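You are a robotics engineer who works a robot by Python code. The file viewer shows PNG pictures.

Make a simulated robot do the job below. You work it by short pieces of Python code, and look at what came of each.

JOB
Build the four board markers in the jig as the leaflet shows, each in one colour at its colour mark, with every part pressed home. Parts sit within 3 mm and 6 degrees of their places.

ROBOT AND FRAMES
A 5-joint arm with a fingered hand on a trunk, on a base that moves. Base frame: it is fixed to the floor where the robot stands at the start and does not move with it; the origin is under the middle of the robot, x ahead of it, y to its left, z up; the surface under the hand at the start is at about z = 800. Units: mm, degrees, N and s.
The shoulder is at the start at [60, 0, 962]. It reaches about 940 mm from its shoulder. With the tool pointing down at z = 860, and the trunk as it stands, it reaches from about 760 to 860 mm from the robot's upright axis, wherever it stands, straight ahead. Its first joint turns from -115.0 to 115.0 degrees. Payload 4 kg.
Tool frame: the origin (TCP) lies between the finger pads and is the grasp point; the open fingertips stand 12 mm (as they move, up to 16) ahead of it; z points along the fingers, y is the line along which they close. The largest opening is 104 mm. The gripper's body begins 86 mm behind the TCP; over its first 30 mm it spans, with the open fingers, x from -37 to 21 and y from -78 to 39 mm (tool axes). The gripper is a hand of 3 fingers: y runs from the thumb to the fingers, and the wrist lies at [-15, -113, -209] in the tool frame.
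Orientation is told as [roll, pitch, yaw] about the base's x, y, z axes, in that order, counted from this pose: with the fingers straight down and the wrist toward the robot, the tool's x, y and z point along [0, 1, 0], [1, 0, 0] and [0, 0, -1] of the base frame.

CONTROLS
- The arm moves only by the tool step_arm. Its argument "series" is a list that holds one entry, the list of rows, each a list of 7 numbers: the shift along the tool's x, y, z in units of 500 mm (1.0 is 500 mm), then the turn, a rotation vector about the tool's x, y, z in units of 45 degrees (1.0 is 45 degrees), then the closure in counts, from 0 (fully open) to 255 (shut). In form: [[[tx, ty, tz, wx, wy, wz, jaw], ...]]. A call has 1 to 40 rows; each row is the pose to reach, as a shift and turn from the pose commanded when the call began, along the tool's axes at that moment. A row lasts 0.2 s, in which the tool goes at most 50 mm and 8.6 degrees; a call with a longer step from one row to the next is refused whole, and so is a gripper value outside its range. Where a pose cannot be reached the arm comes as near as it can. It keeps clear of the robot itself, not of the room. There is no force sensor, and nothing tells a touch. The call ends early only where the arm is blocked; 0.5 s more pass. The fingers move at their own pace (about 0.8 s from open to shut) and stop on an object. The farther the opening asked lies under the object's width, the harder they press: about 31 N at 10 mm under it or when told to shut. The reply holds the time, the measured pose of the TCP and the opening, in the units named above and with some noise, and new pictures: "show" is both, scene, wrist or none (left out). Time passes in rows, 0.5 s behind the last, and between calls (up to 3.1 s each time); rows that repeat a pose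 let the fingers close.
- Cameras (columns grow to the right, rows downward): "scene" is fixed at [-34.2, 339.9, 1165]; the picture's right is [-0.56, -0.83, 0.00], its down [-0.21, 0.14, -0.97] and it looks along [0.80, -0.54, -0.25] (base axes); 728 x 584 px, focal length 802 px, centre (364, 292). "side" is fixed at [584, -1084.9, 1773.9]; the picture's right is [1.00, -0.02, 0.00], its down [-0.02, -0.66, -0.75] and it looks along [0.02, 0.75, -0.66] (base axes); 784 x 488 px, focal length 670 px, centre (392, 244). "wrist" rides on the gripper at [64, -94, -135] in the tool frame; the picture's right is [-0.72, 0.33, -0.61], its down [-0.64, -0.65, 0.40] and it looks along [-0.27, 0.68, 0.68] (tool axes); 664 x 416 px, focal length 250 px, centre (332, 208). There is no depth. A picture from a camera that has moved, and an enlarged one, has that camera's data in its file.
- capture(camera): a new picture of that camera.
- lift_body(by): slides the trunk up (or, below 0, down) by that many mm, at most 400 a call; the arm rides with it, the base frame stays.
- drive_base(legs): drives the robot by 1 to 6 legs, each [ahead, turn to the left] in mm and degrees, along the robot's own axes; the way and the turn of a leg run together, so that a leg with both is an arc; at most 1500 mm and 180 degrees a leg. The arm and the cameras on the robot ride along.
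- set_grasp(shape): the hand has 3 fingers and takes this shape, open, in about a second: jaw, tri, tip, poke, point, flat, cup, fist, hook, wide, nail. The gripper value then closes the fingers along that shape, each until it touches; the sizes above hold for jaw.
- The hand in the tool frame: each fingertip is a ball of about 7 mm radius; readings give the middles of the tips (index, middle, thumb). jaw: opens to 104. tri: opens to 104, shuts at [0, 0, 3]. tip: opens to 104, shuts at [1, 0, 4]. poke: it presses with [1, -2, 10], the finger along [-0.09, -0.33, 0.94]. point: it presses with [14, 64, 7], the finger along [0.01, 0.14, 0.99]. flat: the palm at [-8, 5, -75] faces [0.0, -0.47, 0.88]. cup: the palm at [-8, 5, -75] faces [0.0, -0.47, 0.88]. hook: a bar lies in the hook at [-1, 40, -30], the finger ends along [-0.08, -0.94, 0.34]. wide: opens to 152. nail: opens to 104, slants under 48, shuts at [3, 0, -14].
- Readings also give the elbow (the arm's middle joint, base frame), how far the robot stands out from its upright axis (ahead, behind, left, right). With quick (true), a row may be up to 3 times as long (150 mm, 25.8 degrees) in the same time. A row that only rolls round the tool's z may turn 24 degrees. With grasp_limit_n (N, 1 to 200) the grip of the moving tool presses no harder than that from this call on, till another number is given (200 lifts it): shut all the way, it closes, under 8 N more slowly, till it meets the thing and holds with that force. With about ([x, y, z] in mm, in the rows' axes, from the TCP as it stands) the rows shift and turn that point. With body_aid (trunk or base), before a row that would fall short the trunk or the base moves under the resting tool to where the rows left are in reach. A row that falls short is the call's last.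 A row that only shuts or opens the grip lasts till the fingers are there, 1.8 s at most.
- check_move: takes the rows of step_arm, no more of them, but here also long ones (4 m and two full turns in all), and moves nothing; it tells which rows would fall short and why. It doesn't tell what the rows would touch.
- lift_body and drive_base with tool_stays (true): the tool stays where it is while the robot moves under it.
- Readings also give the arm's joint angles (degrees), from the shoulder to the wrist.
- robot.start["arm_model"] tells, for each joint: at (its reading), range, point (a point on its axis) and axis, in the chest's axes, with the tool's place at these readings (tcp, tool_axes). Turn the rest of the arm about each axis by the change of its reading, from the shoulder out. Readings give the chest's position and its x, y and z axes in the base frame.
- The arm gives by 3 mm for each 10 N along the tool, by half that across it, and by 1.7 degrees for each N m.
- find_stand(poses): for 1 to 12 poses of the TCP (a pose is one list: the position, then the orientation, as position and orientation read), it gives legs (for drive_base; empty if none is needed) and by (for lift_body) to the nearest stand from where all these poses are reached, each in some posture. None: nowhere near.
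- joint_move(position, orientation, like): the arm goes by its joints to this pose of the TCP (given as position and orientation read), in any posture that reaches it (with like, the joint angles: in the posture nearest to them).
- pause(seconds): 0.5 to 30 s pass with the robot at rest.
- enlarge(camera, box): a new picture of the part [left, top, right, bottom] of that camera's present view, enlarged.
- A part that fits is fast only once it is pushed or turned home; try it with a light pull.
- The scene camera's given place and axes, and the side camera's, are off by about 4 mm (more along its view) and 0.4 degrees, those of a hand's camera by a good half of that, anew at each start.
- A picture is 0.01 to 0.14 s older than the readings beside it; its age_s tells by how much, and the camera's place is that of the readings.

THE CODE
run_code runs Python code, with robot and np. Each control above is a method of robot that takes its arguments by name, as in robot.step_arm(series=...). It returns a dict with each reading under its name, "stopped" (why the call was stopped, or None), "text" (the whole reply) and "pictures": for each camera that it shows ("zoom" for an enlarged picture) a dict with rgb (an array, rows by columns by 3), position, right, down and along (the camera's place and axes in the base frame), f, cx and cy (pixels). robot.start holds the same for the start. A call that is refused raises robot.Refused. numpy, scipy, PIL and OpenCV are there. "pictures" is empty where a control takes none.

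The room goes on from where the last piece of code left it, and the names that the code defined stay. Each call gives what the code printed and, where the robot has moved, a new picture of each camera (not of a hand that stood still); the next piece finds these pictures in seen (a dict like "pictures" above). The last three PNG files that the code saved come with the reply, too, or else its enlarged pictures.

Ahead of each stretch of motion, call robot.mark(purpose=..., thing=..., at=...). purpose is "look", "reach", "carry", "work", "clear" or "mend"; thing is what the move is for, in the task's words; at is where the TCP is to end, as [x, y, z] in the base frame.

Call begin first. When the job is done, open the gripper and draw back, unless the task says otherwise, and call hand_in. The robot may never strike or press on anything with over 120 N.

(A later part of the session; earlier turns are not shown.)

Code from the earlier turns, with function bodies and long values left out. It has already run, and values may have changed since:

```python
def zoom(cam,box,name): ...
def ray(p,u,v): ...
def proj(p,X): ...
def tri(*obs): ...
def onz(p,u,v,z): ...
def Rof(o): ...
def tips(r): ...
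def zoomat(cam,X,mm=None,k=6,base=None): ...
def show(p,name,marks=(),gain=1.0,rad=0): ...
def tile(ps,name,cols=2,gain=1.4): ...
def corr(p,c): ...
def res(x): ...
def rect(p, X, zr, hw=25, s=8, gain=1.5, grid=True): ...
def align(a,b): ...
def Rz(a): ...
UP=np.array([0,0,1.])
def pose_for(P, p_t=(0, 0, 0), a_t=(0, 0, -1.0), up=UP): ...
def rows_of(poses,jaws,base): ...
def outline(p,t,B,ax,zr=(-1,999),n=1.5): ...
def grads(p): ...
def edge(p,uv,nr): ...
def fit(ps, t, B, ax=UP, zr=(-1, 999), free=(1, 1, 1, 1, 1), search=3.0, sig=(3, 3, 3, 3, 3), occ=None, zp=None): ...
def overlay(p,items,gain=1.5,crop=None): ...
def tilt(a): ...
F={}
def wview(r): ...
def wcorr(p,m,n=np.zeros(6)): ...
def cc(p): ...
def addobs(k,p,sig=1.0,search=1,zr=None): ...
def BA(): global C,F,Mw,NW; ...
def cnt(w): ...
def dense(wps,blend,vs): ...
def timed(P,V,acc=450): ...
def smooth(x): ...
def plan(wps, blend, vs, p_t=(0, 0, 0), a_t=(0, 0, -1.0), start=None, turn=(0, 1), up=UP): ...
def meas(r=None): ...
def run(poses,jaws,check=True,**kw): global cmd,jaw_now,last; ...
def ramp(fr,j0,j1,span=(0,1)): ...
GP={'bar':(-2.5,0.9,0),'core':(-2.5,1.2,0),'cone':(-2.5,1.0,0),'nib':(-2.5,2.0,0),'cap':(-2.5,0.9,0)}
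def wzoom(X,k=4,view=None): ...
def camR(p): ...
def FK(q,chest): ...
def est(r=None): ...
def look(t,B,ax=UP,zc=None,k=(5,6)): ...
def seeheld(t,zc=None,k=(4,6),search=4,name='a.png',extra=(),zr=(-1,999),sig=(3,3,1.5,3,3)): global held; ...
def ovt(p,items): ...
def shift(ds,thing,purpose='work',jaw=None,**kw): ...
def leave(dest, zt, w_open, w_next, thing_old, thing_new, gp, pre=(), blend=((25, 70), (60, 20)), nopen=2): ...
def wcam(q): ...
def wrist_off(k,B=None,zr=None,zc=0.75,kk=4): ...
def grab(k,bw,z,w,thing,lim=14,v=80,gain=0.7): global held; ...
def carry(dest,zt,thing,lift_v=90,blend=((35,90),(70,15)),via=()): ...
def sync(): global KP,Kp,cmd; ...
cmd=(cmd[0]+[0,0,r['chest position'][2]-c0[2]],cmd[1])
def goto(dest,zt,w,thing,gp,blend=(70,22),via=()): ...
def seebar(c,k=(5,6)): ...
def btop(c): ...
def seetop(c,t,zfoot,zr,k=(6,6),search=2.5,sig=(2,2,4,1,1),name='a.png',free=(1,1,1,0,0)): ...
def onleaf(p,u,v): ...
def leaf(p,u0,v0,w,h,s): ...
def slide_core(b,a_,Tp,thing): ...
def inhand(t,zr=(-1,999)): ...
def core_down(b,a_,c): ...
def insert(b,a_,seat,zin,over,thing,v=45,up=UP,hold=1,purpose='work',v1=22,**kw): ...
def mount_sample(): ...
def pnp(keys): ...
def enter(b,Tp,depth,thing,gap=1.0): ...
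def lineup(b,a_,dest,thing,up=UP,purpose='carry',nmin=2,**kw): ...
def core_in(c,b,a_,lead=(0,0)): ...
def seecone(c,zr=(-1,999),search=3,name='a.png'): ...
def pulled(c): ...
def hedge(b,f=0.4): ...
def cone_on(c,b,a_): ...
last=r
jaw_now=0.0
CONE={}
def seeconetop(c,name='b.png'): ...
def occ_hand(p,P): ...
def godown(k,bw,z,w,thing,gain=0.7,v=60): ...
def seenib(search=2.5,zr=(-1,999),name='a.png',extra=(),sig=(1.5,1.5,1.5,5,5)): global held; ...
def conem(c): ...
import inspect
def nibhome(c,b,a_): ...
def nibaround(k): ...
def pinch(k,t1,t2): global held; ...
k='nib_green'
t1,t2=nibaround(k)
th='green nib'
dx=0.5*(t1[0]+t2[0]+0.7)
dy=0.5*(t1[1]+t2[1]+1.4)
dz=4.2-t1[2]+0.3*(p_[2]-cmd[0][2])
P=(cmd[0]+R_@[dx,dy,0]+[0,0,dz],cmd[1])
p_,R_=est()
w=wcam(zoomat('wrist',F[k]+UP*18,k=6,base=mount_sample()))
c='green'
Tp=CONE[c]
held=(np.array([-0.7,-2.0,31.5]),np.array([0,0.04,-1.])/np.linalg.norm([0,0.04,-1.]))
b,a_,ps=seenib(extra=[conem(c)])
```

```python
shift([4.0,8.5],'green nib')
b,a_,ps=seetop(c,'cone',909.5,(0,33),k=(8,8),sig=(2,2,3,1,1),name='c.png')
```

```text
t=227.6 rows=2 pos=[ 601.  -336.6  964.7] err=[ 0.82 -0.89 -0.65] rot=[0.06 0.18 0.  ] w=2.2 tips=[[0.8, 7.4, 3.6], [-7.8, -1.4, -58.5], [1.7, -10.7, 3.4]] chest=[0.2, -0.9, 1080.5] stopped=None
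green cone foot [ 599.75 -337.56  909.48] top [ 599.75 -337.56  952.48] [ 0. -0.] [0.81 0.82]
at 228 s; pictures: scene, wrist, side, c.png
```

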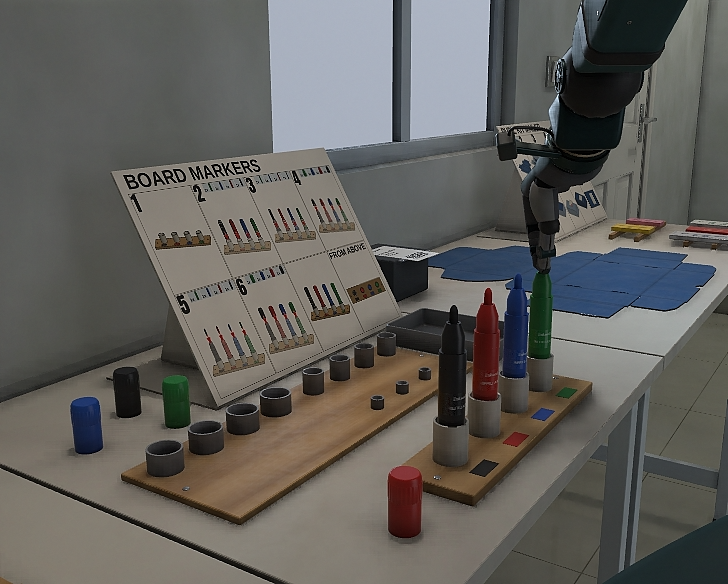

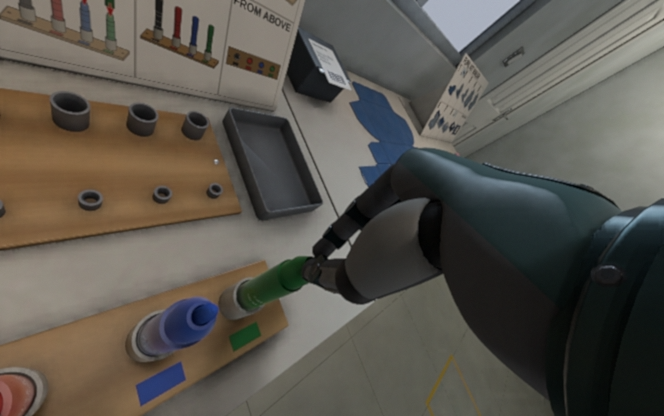

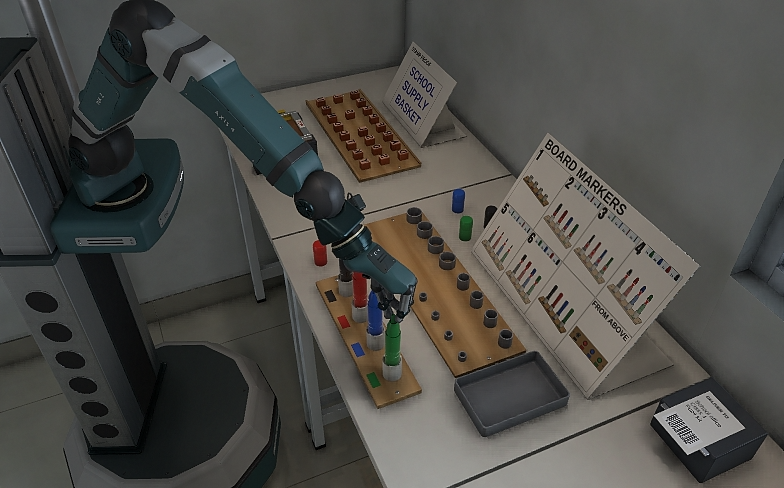

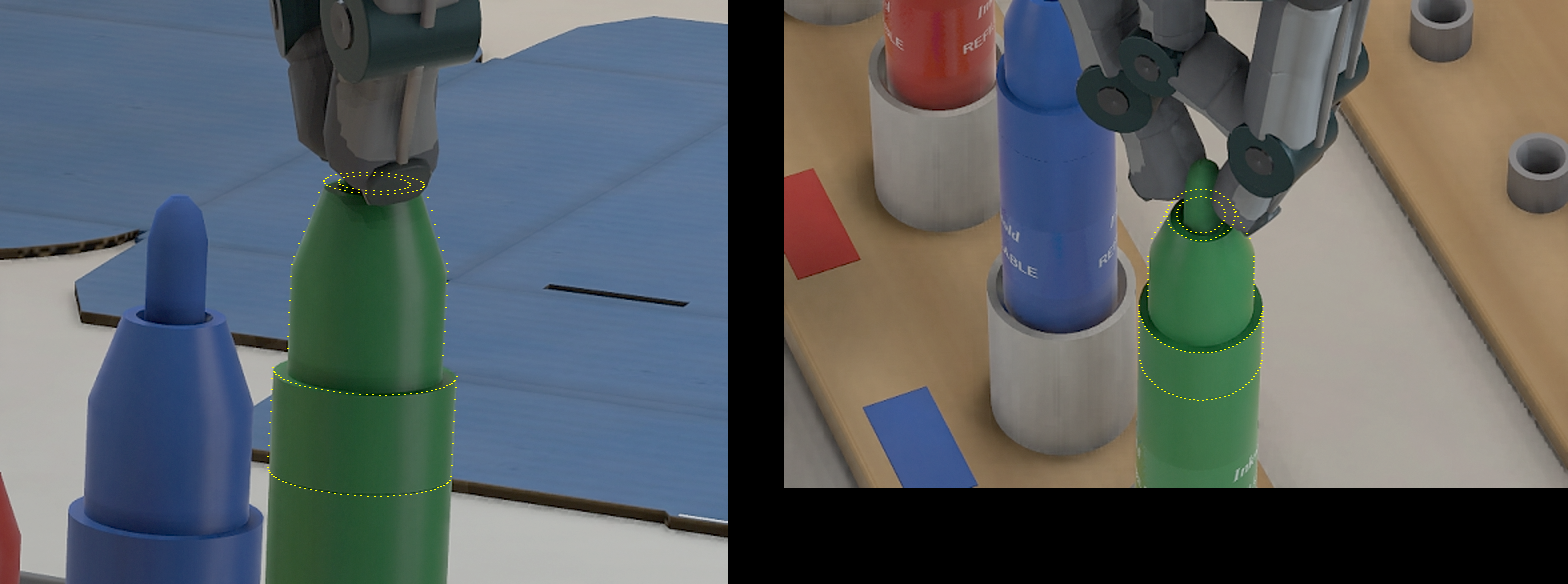

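```python
ims=[]
for k in ['cap_green','cap_blue','cap_black','cap_red']:
    ps=look('cap',F[k],UP,26,(8,8));bb,aa,q=fit(ps,'cap',F[k],UP,search=2.5,occ=occ_hand,sig=(2,2,1,1,1),free=(1,1,1,0,0));print(k,bb,bb-F[k],q)
    ims+=[overlay(p,[('cap',bb,aa)]) for p in ps]
tile(ims[:4],'a.png',2,1);tile(ims[4:],'b.png',2,1)
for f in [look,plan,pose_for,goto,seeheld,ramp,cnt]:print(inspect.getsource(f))
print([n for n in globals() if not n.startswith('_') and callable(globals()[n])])
```

```text
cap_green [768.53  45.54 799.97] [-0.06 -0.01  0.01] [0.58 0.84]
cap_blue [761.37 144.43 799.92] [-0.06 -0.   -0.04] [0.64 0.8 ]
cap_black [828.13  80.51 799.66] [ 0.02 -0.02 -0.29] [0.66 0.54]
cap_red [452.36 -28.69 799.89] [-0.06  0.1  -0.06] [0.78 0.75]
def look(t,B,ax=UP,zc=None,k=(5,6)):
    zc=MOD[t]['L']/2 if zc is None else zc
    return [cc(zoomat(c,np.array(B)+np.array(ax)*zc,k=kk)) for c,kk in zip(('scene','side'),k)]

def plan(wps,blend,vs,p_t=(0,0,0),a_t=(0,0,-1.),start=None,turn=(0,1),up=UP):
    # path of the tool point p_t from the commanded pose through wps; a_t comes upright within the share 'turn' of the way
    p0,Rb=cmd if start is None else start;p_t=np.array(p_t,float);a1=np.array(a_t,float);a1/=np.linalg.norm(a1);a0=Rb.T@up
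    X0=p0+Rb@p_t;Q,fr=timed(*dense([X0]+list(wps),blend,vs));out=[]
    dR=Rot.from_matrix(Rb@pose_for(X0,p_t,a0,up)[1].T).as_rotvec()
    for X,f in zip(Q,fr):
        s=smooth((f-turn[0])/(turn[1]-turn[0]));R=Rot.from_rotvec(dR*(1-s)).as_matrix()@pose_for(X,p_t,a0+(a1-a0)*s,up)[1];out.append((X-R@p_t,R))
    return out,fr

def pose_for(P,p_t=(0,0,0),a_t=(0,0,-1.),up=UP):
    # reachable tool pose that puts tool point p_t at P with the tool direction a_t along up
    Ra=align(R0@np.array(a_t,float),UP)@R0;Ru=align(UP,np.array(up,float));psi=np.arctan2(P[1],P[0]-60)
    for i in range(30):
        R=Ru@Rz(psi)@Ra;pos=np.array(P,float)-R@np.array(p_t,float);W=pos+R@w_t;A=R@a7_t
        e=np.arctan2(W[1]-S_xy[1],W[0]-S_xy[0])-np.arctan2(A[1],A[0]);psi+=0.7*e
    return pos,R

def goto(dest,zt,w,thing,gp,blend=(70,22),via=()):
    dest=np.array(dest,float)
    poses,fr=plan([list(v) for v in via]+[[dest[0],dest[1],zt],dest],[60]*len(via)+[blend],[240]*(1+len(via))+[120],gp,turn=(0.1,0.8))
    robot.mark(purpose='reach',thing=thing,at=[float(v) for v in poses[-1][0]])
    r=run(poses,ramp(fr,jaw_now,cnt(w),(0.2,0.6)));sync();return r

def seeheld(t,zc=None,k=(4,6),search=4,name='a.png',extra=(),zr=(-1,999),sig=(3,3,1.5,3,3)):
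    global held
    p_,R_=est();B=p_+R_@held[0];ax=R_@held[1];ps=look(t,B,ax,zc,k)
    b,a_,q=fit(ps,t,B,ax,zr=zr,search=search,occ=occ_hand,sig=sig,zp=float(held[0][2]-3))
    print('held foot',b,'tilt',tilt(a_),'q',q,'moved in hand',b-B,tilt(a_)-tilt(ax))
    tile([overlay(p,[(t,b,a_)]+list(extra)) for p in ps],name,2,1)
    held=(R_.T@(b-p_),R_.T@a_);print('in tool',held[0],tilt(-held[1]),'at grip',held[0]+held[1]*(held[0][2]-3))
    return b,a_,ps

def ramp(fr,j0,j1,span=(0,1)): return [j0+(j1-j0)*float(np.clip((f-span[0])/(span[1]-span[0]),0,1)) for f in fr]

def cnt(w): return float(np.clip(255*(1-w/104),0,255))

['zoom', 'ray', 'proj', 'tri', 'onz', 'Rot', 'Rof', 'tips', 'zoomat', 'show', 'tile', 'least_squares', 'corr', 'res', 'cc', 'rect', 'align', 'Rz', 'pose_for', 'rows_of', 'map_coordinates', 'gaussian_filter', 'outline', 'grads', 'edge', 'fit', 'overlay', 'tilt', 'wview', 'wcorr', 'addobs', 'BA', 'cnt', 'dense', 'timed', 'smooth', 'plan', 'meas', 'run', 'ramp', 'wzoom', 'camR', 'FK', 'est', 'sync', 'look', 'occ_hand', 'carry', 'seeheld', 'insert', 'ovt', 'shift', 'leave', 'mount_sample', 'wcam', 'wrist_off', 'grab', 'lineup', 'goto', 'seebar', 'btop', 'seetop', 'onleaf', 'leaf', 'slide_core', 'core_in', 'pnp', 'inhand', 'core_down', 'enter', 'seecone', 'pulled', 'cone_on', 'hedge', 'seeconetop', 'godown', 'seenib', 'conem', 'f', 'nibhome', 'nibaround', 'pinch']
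at 228 s; pictures: a.png, b.png
```

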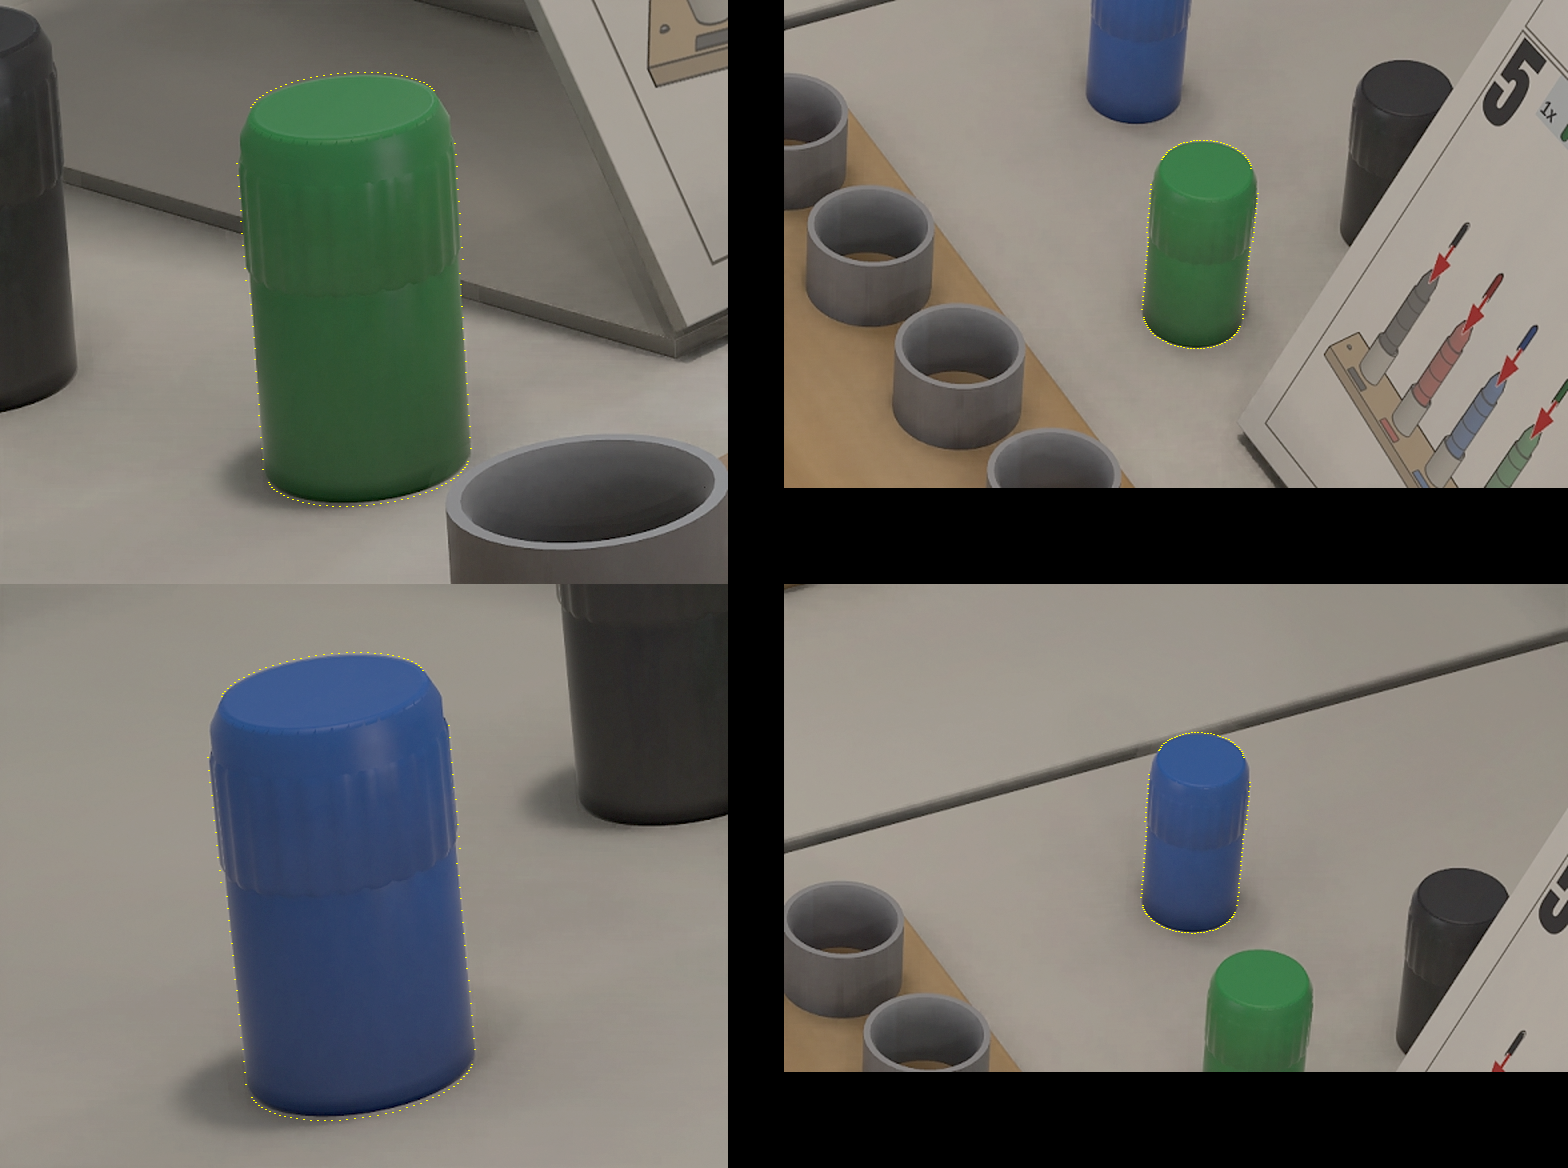

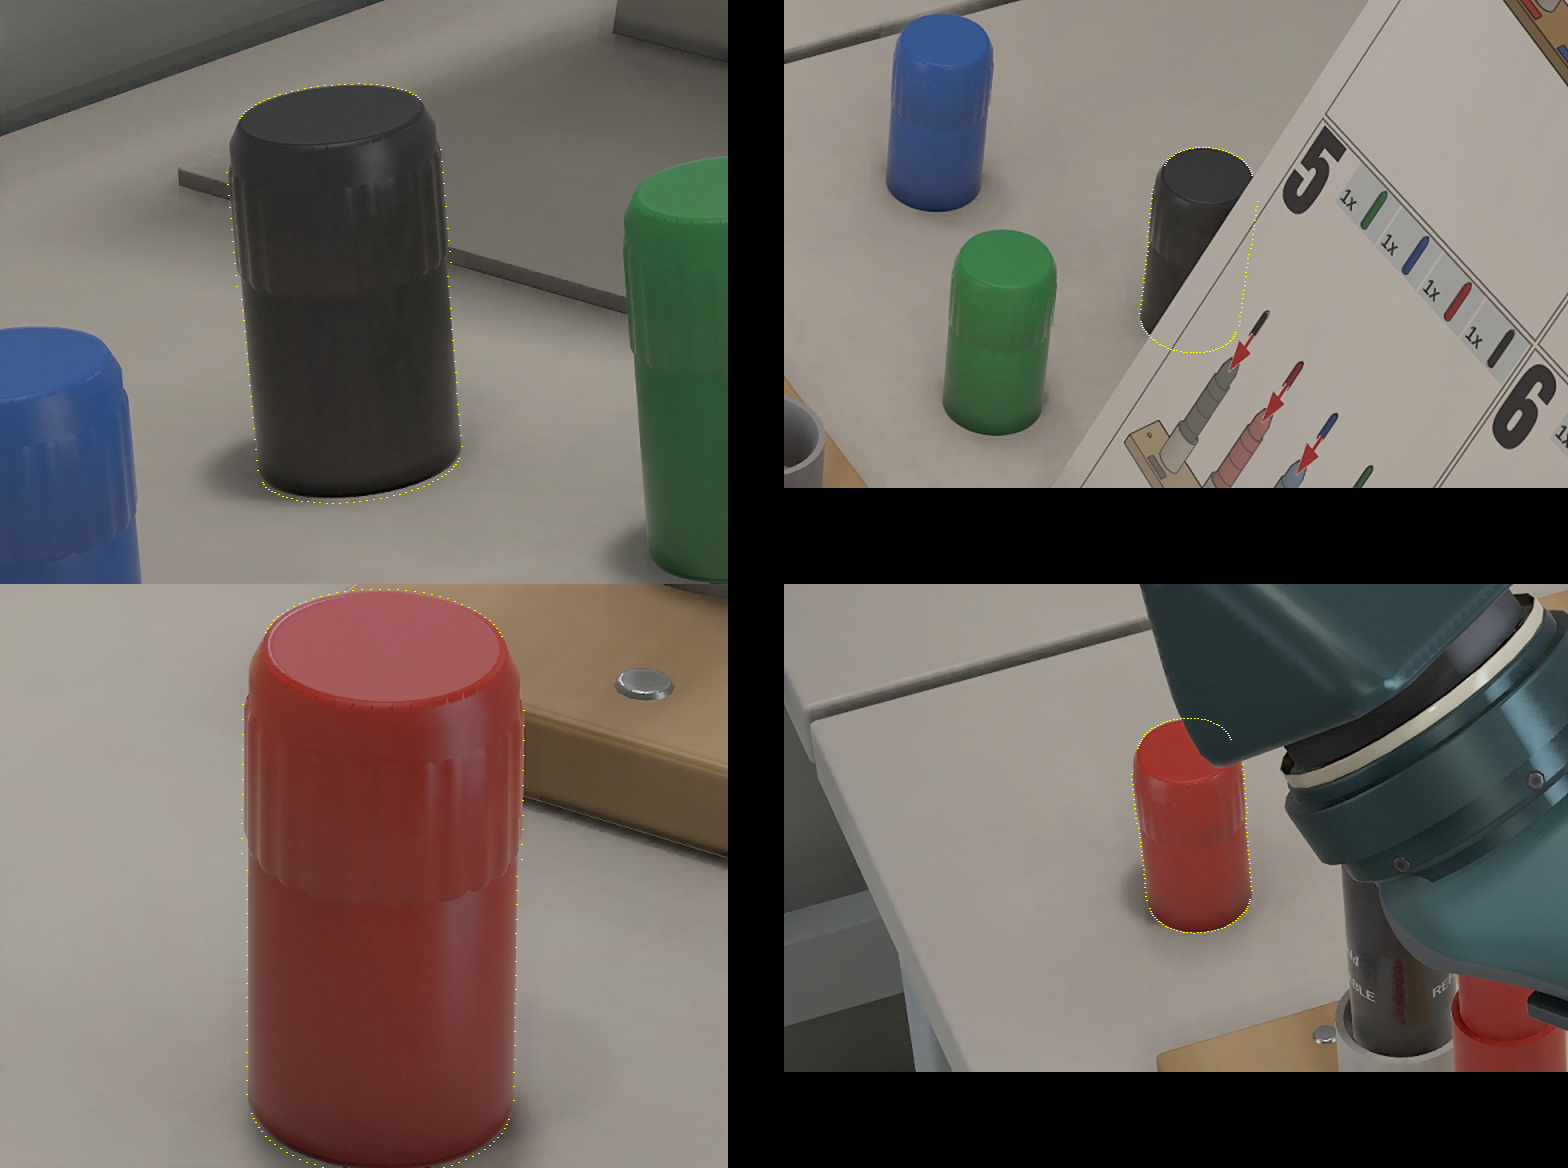

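```python
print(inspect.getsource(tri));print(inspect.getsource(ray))
S=cc(robot.capture(camera='scene')['pictures']['scene']);D=cc(robot.capture(camera='side')['pictures']['side'])
for n,a,bq in [('bl',(219,403),(473,255)),('tl',(111,172),(547,133)),('tr',(325,148),(699,264))]:
    try: print(n,tri([(S,a),(D,bq)]))
    except Exception as e:
        print(n,tri(S,a,D,bq))
```

```text
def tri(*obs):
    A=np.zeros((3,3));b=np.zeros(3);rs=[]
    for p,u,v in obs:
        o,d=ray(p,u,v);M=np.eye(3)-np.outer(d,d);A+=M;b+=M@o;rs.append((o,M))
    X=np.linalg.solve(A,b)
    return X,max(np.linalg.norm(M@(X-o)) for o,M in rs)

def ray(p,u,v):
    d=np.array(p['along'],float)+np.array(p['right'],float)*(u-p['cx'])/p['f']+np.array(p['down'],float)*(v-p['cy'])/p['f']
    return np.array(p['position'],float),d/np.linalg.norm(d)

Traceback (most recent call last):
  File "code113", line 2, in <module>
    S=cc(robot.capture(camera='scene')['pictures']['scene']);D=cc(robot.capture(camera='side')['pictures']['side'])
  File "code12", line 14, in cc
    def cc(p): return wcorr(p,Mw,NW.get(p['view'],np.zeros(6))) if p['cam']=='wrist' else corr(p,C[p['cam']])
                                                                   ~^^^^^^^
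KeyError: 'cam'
at 228 s; pictures: none, as the robot has not moved
```

```python
S=cc(dict(robot.capture(camera='scene')['pictures']['scene'],cam='scene'));D=cc(dict(robot.capture(camera='side')['pictures']['side'],cam='side'))
LF={}
for n,a,bq in [('bl',(219,403),(473,255)),('tl',(111,172),(547,133)),('tr',(325,148),(699,264))]:
    LF[n],e=tri((S,*a),(D,*bq));print(n,LF[n],e)
GP['cap']=(-1.5,0.2,0)
def chk(P,gp=GP['cap']):
    pz=pose_for(P,gp);ser=rows_of([pz],[jaw_now],cmd);return robot.check_move(series=ser)['text']
for k in ['cap_green','cap_blue','cap_black','cap_red']:
    for z in (841,880,1000,1030):print(k,z,chk([F[k][0],F[k][1],z])[:200])
print(last['joint angles'],[j['range'] for j in robot.start['arm_model']['joints']] if 'joints' in robot.start['arm_model'] else robot.start['arm_model'])
```

```text
bl [781.38 -12.38 804.36] 3.7253667371088937
tl [ 912.51   52.18 1065.16] 0.2742169027189495
tr [1071.6  -335.23 1066.51] 2.117738234936819
cap_green 841 every row is in reach
fingertips at the last pose, as now bent (base frame): [[775.0, 48.0, 837.0], [766.0, 39.0, 900.0], [758.0, 47.0, 838.0]]
cap_green 880 every row is in reach
fingertips at the last pose, as now bent (base frame): [[775.0, 48.0, 876.0], [766.0, 39.0, 939.0], [758.0, 47.0, 877.0]]
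cap_green 1000 every row is in reach
fingertips at the last pose, as now bent (base frame): [[775.0, 48.0, 996.0], [766.0, 39.0, 1059.0], [758.0, 47.0, 997.0]]
cap_green 1030 every row is in reach
fingertips at the last pose, as now bent (base frame): [[775.0, 48.0, 1026.0], [766.0, 38.0, 1089.0], [758.0, 47.0, 1027.0]]
cap_blue 841 every row is in reach
fingertips at the last pose, as now bent (base frame): [[767.0, 148.0, 837.0], [760.0, 137.0, 900.0], [750.0, 145.0, 838.0]]
cap_blue 880 every row is in reach
fingertips at the last pose, as now bent (base frame): [[767.0, 148.0, 876.0], [760.0, 137.0, 939.0], [750.0, 145.0, 877.0]]
cap_blue 1000 every row is in reach
fingertips at the last pose, as now bent (base frame): [[767.0, 148.0, 996.0], [760.0, 137.0, 1059.0], [750.0, 145.0, 997.0]]
cap_blue 1030 every row is in reach
fingertips at the last pose, as now bent (base frame): [[767.0, 148.0, 1026.0], [760.0, 137.0, 1089.0], [750.0, 145.0, 1027.0]]
cap_black 841 every row is in reach
fingertips at the last pose, as now bent (base frame): [[834.0, 83.0, 837.0], [826.0, 74.0, 900.0], [817.0, 82.0, 838.0]]
cap_black 880 every row is in reach
fingertips at the last pose, as now bent (base frame): [[834.0, 83.0, 876.0], [826.0, 74.0, 939.0], [817.0, 82.0, 877.0]]
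cap_black 1000 every row is in reach
fingertips at the last pose, as now bent (base frame): [[834.0, 83.0, 996.0], [826.0, 74.0, 1059.0], [817.0, 82.0, 997.0]]
cap_black 1030 every row is in reach
fingertips at the last pose, as now bent (base frame): [[834.0, 83.0, 1026.0], [826.0, 73.0, 1089.0], [817.0, 82.0, 1027.0]]
cap_red 841 would fall short: row 1 (row 1: the arm can't take that pose from this posture; short by 213.0 mm and 17.0 degrees; another posture of the arm reaches the last pose; with body_aid the robot looks for 
cap_red 880 would fall short: row 1 (row 1: the arm can't take that pose from this posture; short by 206.0 mm and 17.0 degrees; another posture of the arm reaches the last pose; with body_aid the robot looks for 
cap_red 1000 would fall short: row 1 (row 1: the arm can't take that pose from this posture; short by 193.0 mm and 16.0 degrees; another posture of the arm reaches the last pose; with body_aid the robot looks for 
cap_red 1030 would fall short: row 1 (row 1: the arm can't take that pose from this posture; short by 195.0 mm and 16.0 degrees; another posture of the arm reaches the last pose; with body_aid the robot looks for 
[33.1, 31.3, 0.0, 95.7, 0.0, 13.2, -2.1] {'at': [34.79, 20.78, 0.0, 81.24, 0.0, 40.97, -0.33], 'range': [[-112.0, 112.0], [-18.0, 155.0], [0.0, 0.0], [2.0, 147.0], [0.0, 0.0], [-115.0, 115.0], [-172.0, 172.0]], 'point': [[60.0, 0.0, -99.9], [60.0, 0.0, 0.1], [89.6, -20.6, 95.3], [187.6, -88.6, 304.1], [285.1, -156.4, 317.0], [478.8, -290.9, 266.8], [513.4, -315.0, 210.9]], 'axis': [[0.0, 0.0, -1.0], [0.5705, 0.8213, 0.0], [0.0, 0.0, 0.0], [0.5705, 0.8213, 0.0], [0.0, 0.0, 0.0], [0.5705, 0.8213, 0.0], [0.4944, -0.3434, -0.7985]], 'slides': [False, False, False, False, False, False, False], 'tcp': [580.5, -343.4, 57.6],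 'tool_axes': [[0.5667, 0.8239, -0.0035], [0.8239, -0.5667, 0.0002], [-0.0018, -0.003, -1.0]]}
at 228 s; pictures: scene, wrist, side
```

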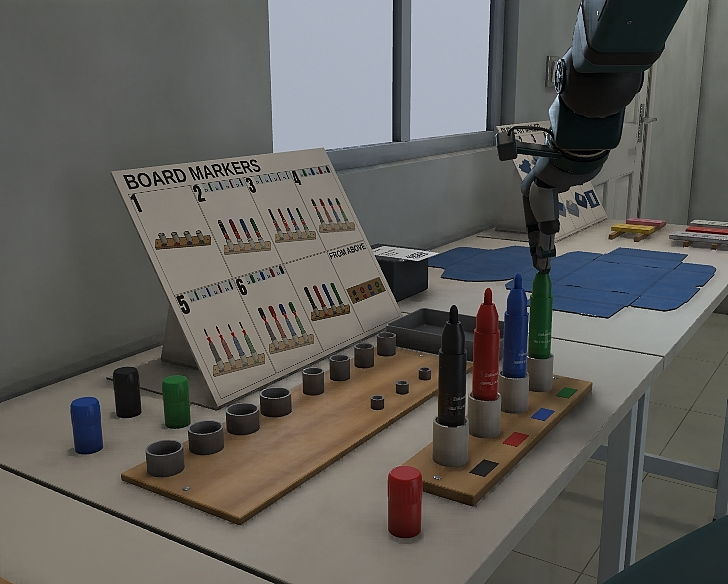

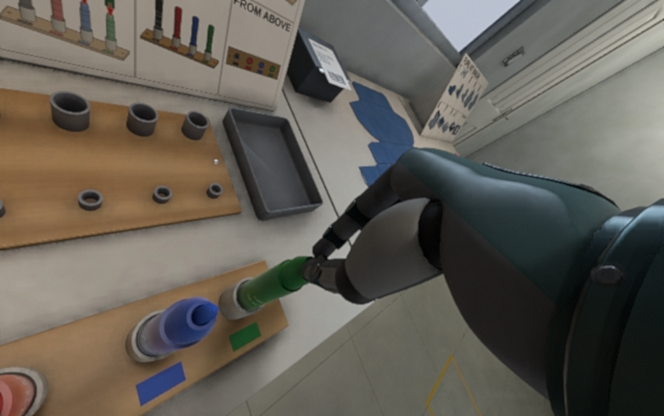

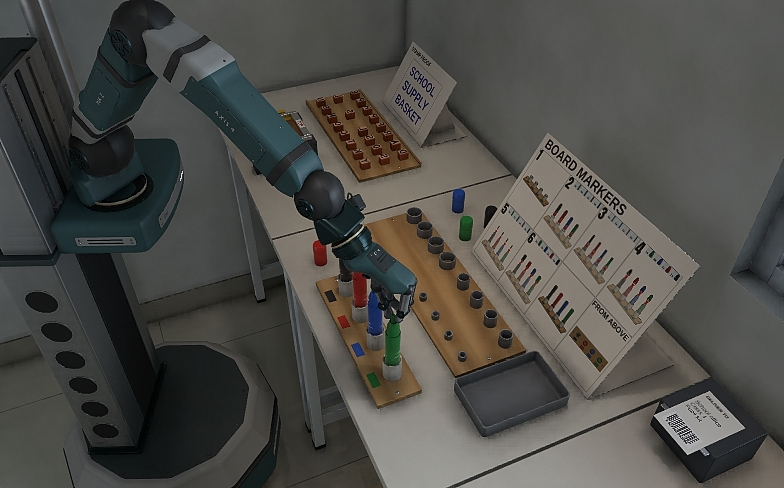

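```python
k='cap_blue'
leave([F[k][0],F[k][1],887],1000,22,60,'green nib','blue cap',GP['cap'],pre=(-2.8,),blend=((18,50),(160,95)))
r=robot.set_grasp(shape='jaw');jaw_now=0;last=r;print(r['text'])
seeconetop('green');seetop('green','nib',930,(21,999),k=(10,12),sig=(2,2,3,2,2),free=(1,1,1,1,1),name='b.png')
bw,im=wrist_off(k,zc=0.6,kk=4);tile([im],'a.png',1,1)
```

```text
t=229.1 rows=2 pos=[ 601.1 -336.   962.9] err=[ 0.92 -0.29  0.35] rot=[ 0.13 -0.1  -0.09] w=21.6 tips=[[-0.6, 17.6, 3.4], [-8.5, -4.2, -50.8], [-0.5, -19.1, 3.5]] chest=[0.1, -0.9, 1080.7] stopped=None
t=233.0 rows=17 pos=[760.3 145.2 886.5] err=[-0.66 -0.67 -0.5 ] rot=[-0.02  0.1  -0.04] w=59.1 tips=[[0.3, 37.7, 4.0], [-8.7, -4.3, -47.0], [0.0, -38.2, 2.7]] chest=[0.1, -0.8, 1080.7] stopped=None
sync [-0.77 -1.05 -0.15  0.02  0.05 -0.08] -> [-0.17 -0.21 -0.07 -0.    0.01  0.  ]
time_s: 233.9
position: [760.5, 145.3, 886.4]
orientation: [0.0, 0.1, 10.5]
width: 94.3
shape: jaw
fingertips: [[6.3, 57.0, 2.5], [-11.0, 53.1, 4.6], [-0.2, -58.4, 1.3]]
joint angles: [-10.5, 51.0, 0.0, 73.3, 0.0, 18.6, 0.1]
elbow: [344.2, 53.3, 1266.7]
trunk travel left (down, up): [-595.0, 395.0]
robot x, y, heading: [-0.5, 0.2, -0.0]
stands out: [836.0, 286.0, 326.0, 326.0]
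chest position: [0.2, -0.8, 1080.7]
chest axes: [[1.0, 0.0, -0.0001], [0.0, 1.0, -0.0001], [0.0001, 0.0001, 1.0]]
green cone top [ 598.18 -337.28  949.61] [0.58 0.76]
green nib foot [ 598.12 -337.38  930.51] top [ 598.14 -337.27  966.11] [0.04 0.17] [1.   0.83]
wrist sees cap_blue off [ 0.55 -1.37 -0.  ] [0.88] in tool [-2.07  1.1  -0.  ] mount [  63.86  -95.08 -135.76] [  65.49  -95.43 -135.17]
at 238 s; pictures: scene, wrist, side, b.png, a.png
```

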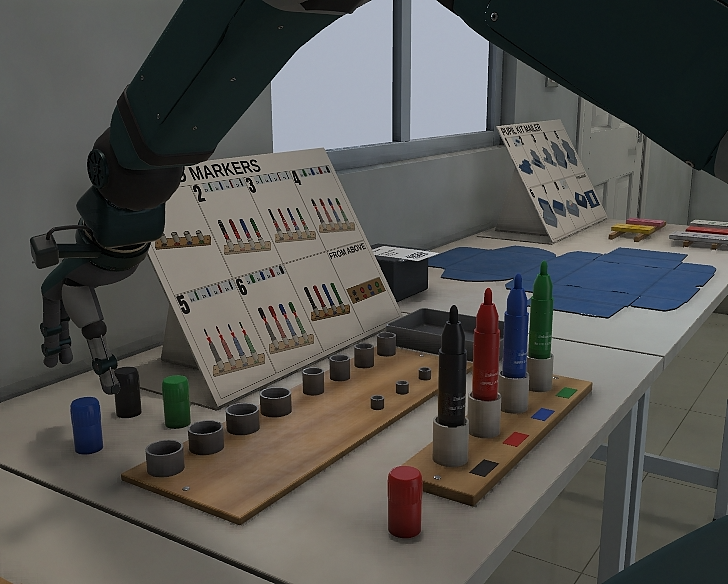

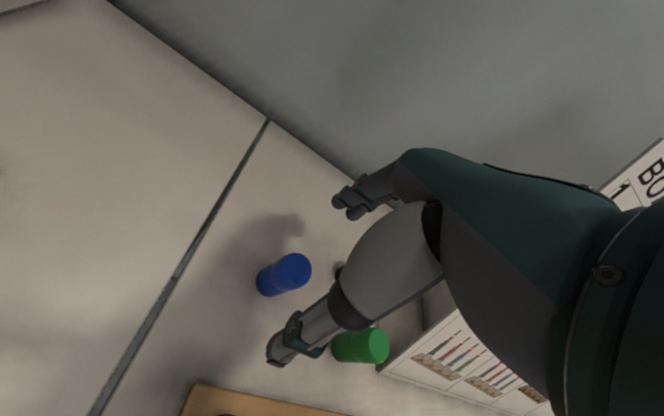

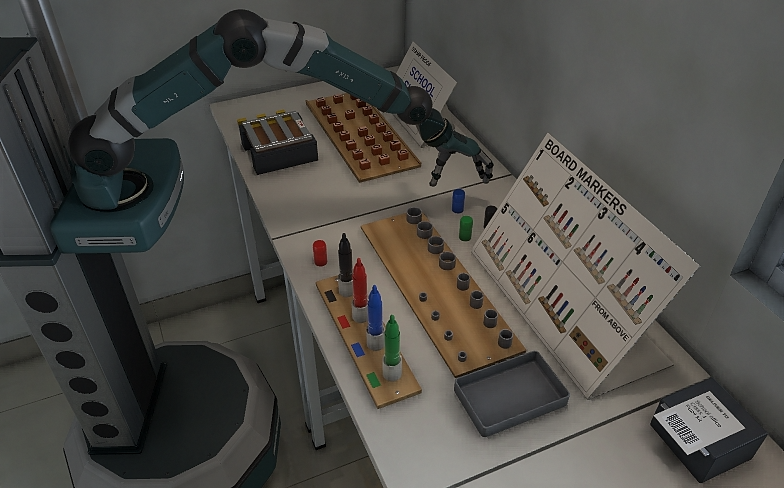

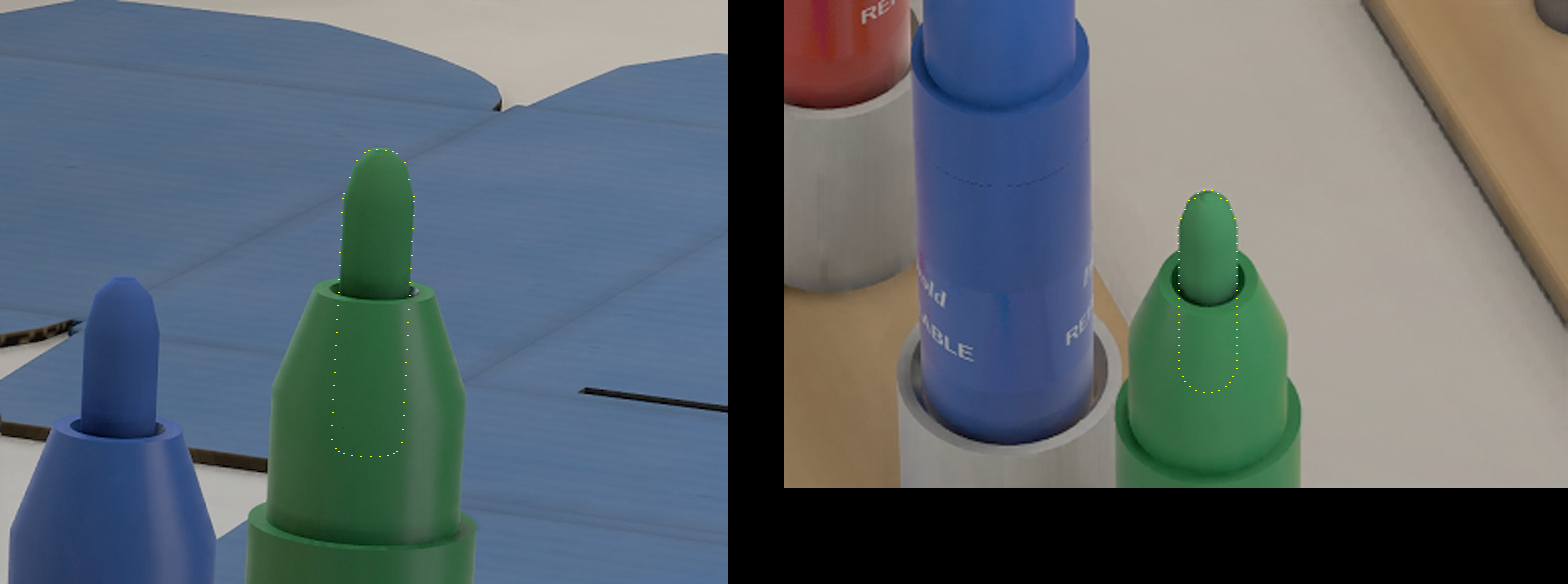

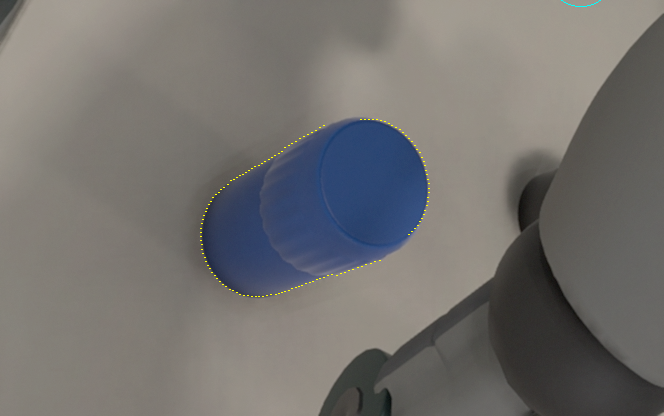

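```python
def capgrab(k,bw,z=841.5,w=21,wpre=44,gain=0.6,lim=14):
    global held
    th=k.split('_')[1]+' cap';gp=np.array(GP['cap'],float);pp,RR=est();X0=cmd[0]+cmd[1]@gp
    d=gain*(bw-(pp+RR@gp))+(1-gain)*(F[k]-X0);X=X0+d;X[2]=z;print('correction',d[:2])
    poses,fr=plan([[X[0],X[1],X0[2]-0.5*(X0[2]-z)],X],[5],[80,80],gp,turn=(0,0.5))
    robot.mark(purpose='reach',thing=th,at=[float(x) for x in poses[-1][0]])
    run(poses+[poses[-1]],ramp(fr,jaw_now,cnt(wpre),(0,0.6))+[cnt(w)],grasp_limit_n=lim)
    p_,R_=est();held=(R_.T@(F[k]-p_),R_.T@UP);print('held',held)
    return seeheld('cap',zc=26,k=(7,8),search=3)
b,a_,ps=capgrab(k,bw)
```

```text
correction [ 0.66 -0.15]
t=241.5 rows=5 pos=[760.4 145.1 842.7] err=[-1.05 -0.4   1.2 ] rot=[-0.02  0.1  -0.11] w=24.3 tips=[[6.7, 16.7, 4.1], [-11.4, 19.0, 3.4], [-0.5, -18.4, 2.7]] chest=[0.2, -0.8, 1080.7] stopped=None
held (array([-0.56,  1.22, 42.17]), array([ 0., -0., -1.]))
held foot [760.15 143.38 800.48] tilt [-0.09 -0.99] q [0.78 0.81] moved in hand [-1.29 -1.05  0.52] [-0.09 -0.99]
in tool [-1.36 -0.24 41.65] [0.93 0.32] at grip [-1.99 -0.45  3.01]
at 242 s; pictures: scene, wrist, side, a.png
```

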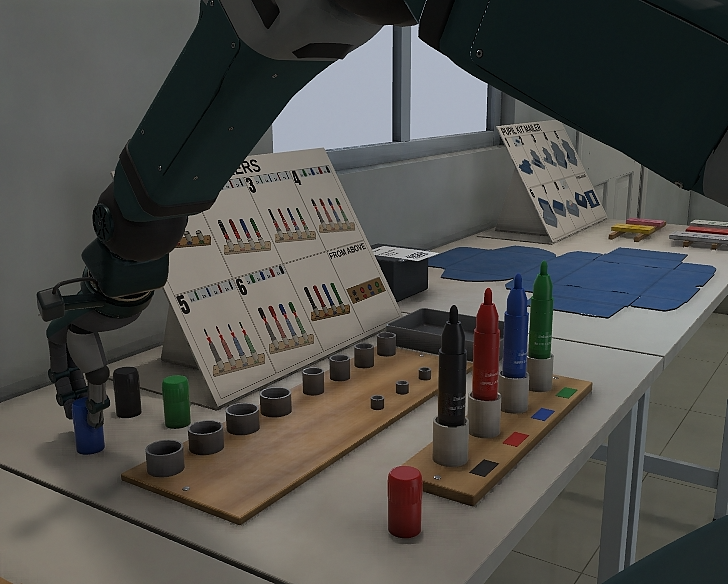

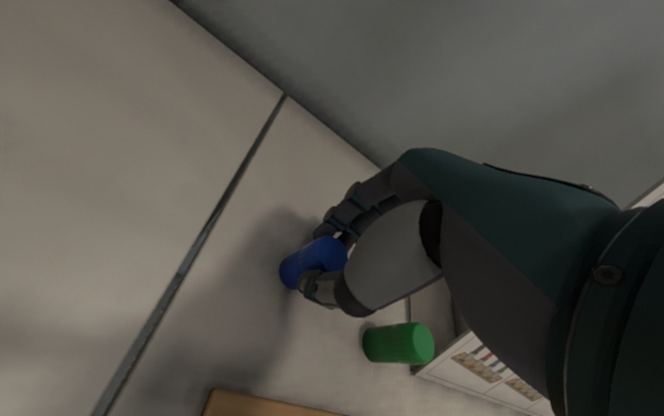

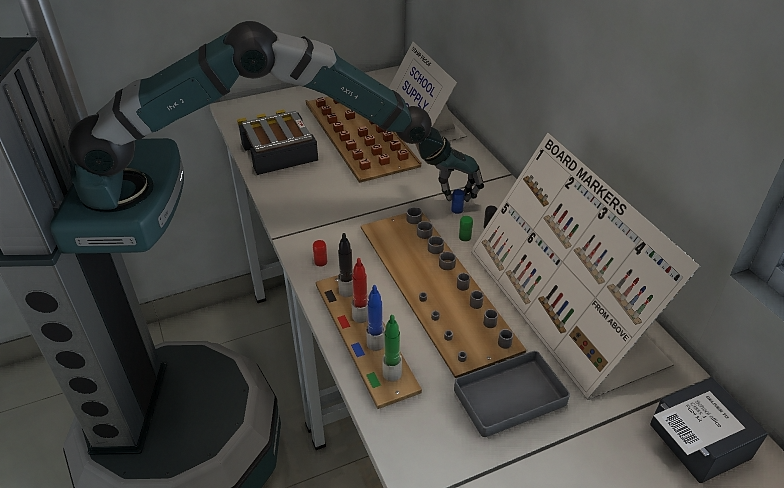

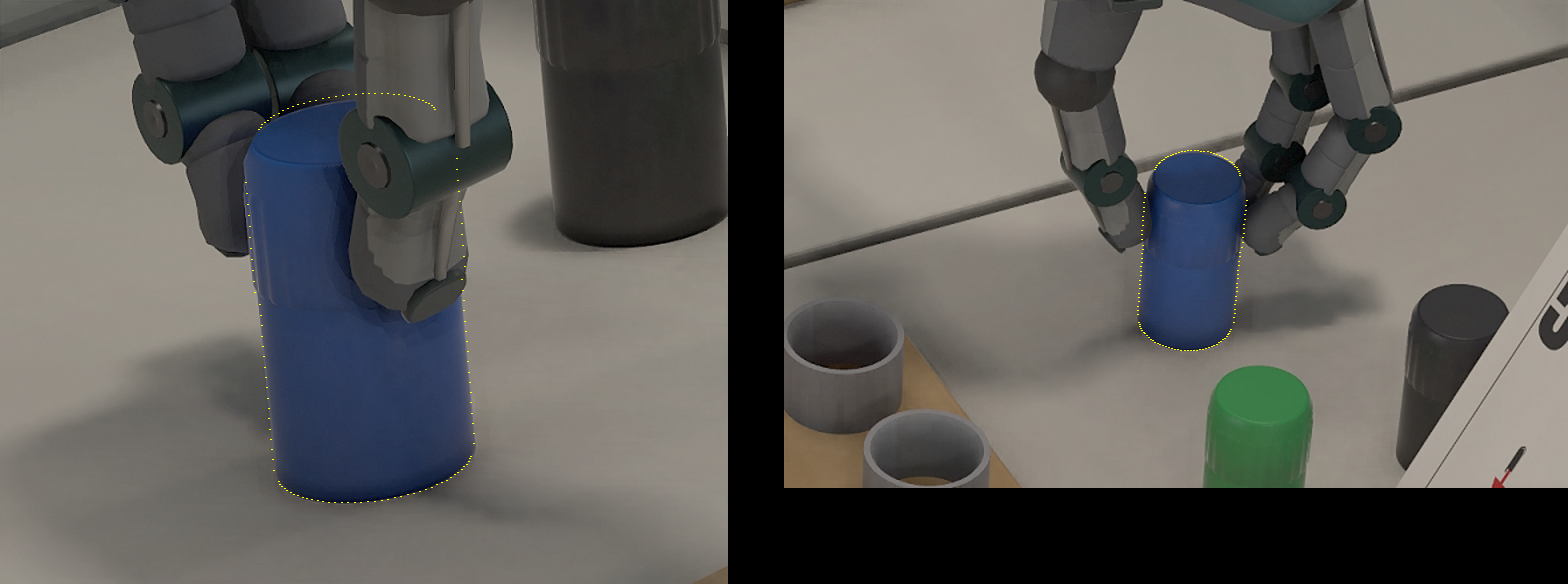

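```python
c='blue';seeconetop(c);Tp=CONE[c]
def capcarry(c,b0=(110,150),zt=986,via=()):
    Tp=CONE[c]
    carry([Tp[0],Tp[1],956],zt,c+' cap',lift_v=160,blend=(b0,(60,17)),via=via)
    b,a_,ps=seeheld('cap',zc=18,k=(6,7),search=3.5,extra=[conem(c)]);print('off',b-Tp);return b,a_,ps
b,a_,ps=capcarry(c)
```

```text
blue cone top [ 569.4  -267.84  949.57] [0.68 0.78]
t=245.6 rows=18 pos=[ 569.6 -265.9  996.7] err=[-1.16  0.36 -0.92] rot=[ 0.06  0.06 -0.09] w=21.3 tips=[[7.0, 17.0, 3.8], [-10.5, 17.9, 3.9], [-0.8, -20.0, 3.7]] chest=[0.2, -0.9, 1080.7] stopped=None
sync [-0.55 -0.52 -0.18  0.04  0.02 -0.09] -> [-0.13 -0.1  -0.06  0.01 -0.   -0.01]
held foot [ 568.83 -268.18  955.12] tilt [ 1.11 -1.24] q [0.68 0.96] moved in hand [-0.    0.15 -0.7 ] [ 1.09 -1.2 ]
in tool [-1.22 -0.31 42.35] [ 1.48 -1.21] at grip [-2.24  0.53  3.02]
off [-0.57 -0.34  5.55]
at 246 s; pictures: scene, wrist, side, a.png
```

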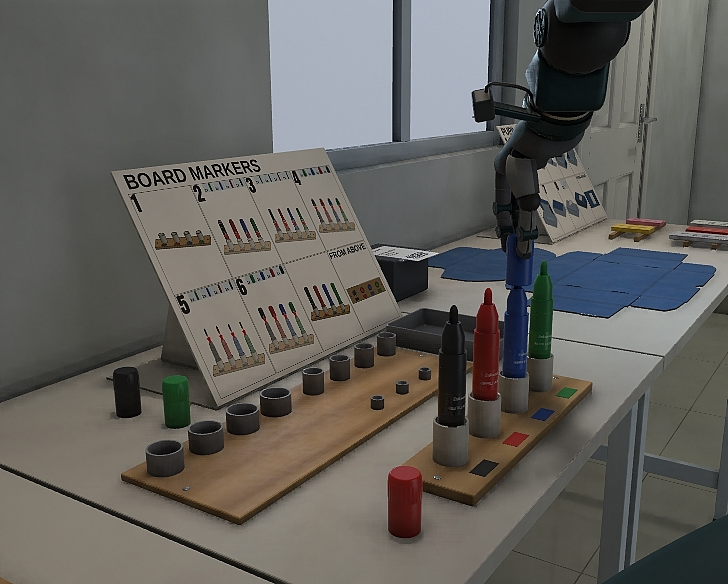

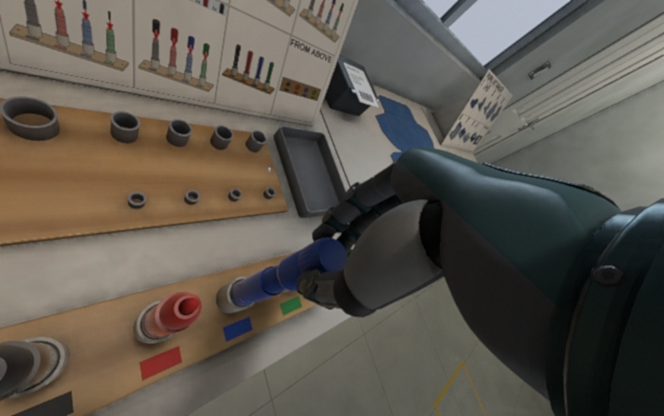

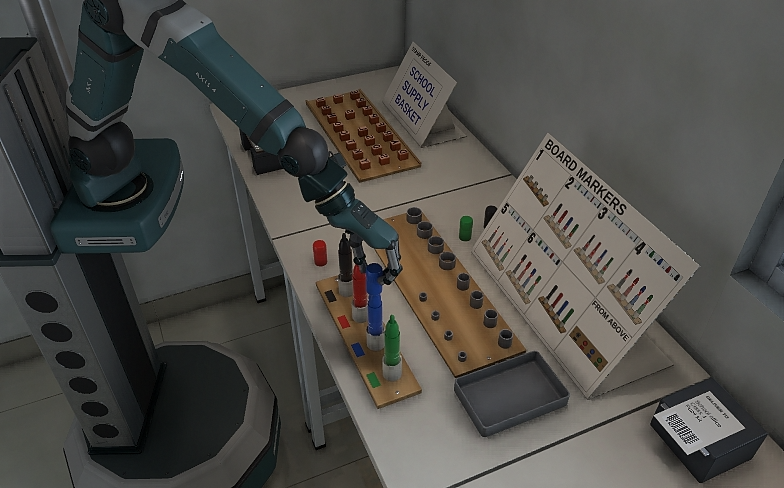

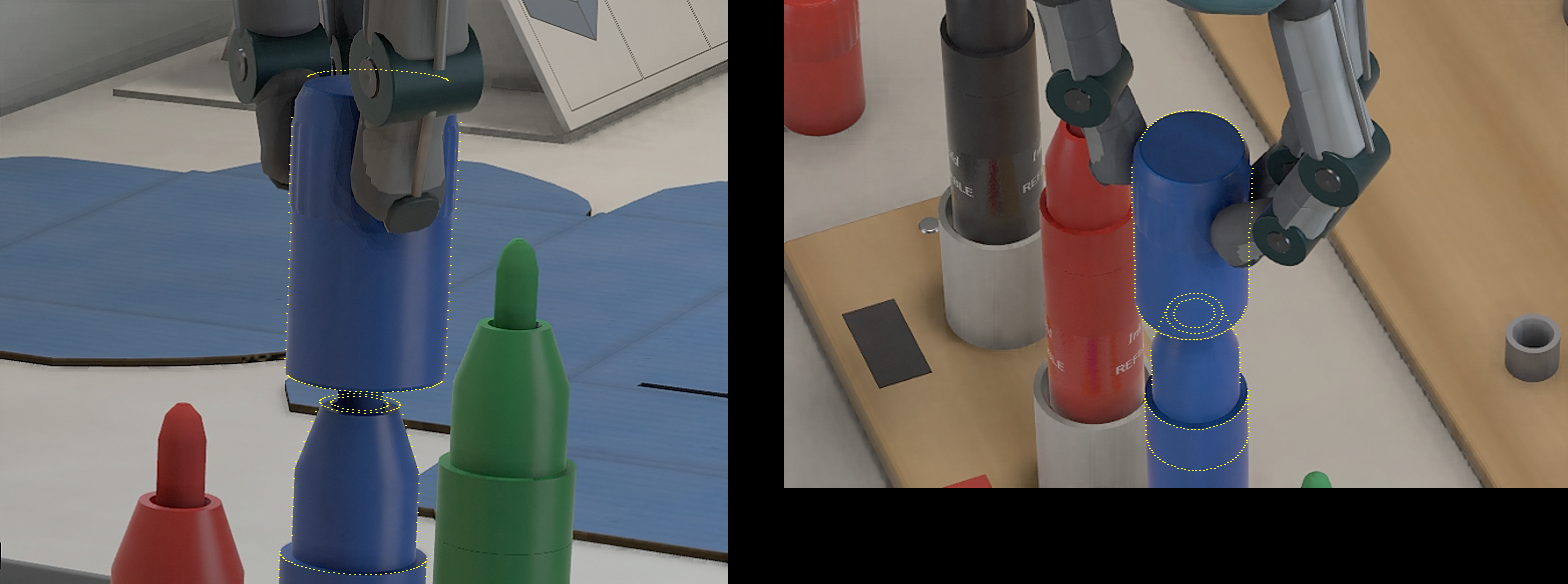

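```python
insert(hedge(b,0.3),a_,[Tp[0],Tp[1],922.0],22,1.5,'blue cap',v=45,v1=35)
b,a_,ps=seeheld('cap',zc=14,k=(6,7),search=3.5,extra=[('cone',Tp-[0,0,42.6],UP)]);print('off',b-Tp)
```

```text
t=247.0 rows=5 pos=[ 569.4 -264.7  965.1] err=[-0.82  0.51  2.18] rot=[-0.07 -0.14 -0.02] w=22.4 tips=[[6.4, 16.5, 4.7], [-10.5, 17.9, 3.9], [-0.2, -19.3, 2.5]] chest=[-0.2, -0.7, 1080.8] stopped=None
held foot [ 569.19 -267.68  922.34] tilt [-0.    0.71] q [0.89 0.93] moved in hand [-0.07 -0.1   0.11] [0.14 0.59]
in tool [-1.34 -0.32 42.25] [ 0.89 -1.06] at grip [-1.95  0.41  3.01]
off [ -0.21   0.16 -27.23]
at 247 s; pictures: scene, wrist, side, a.png
```

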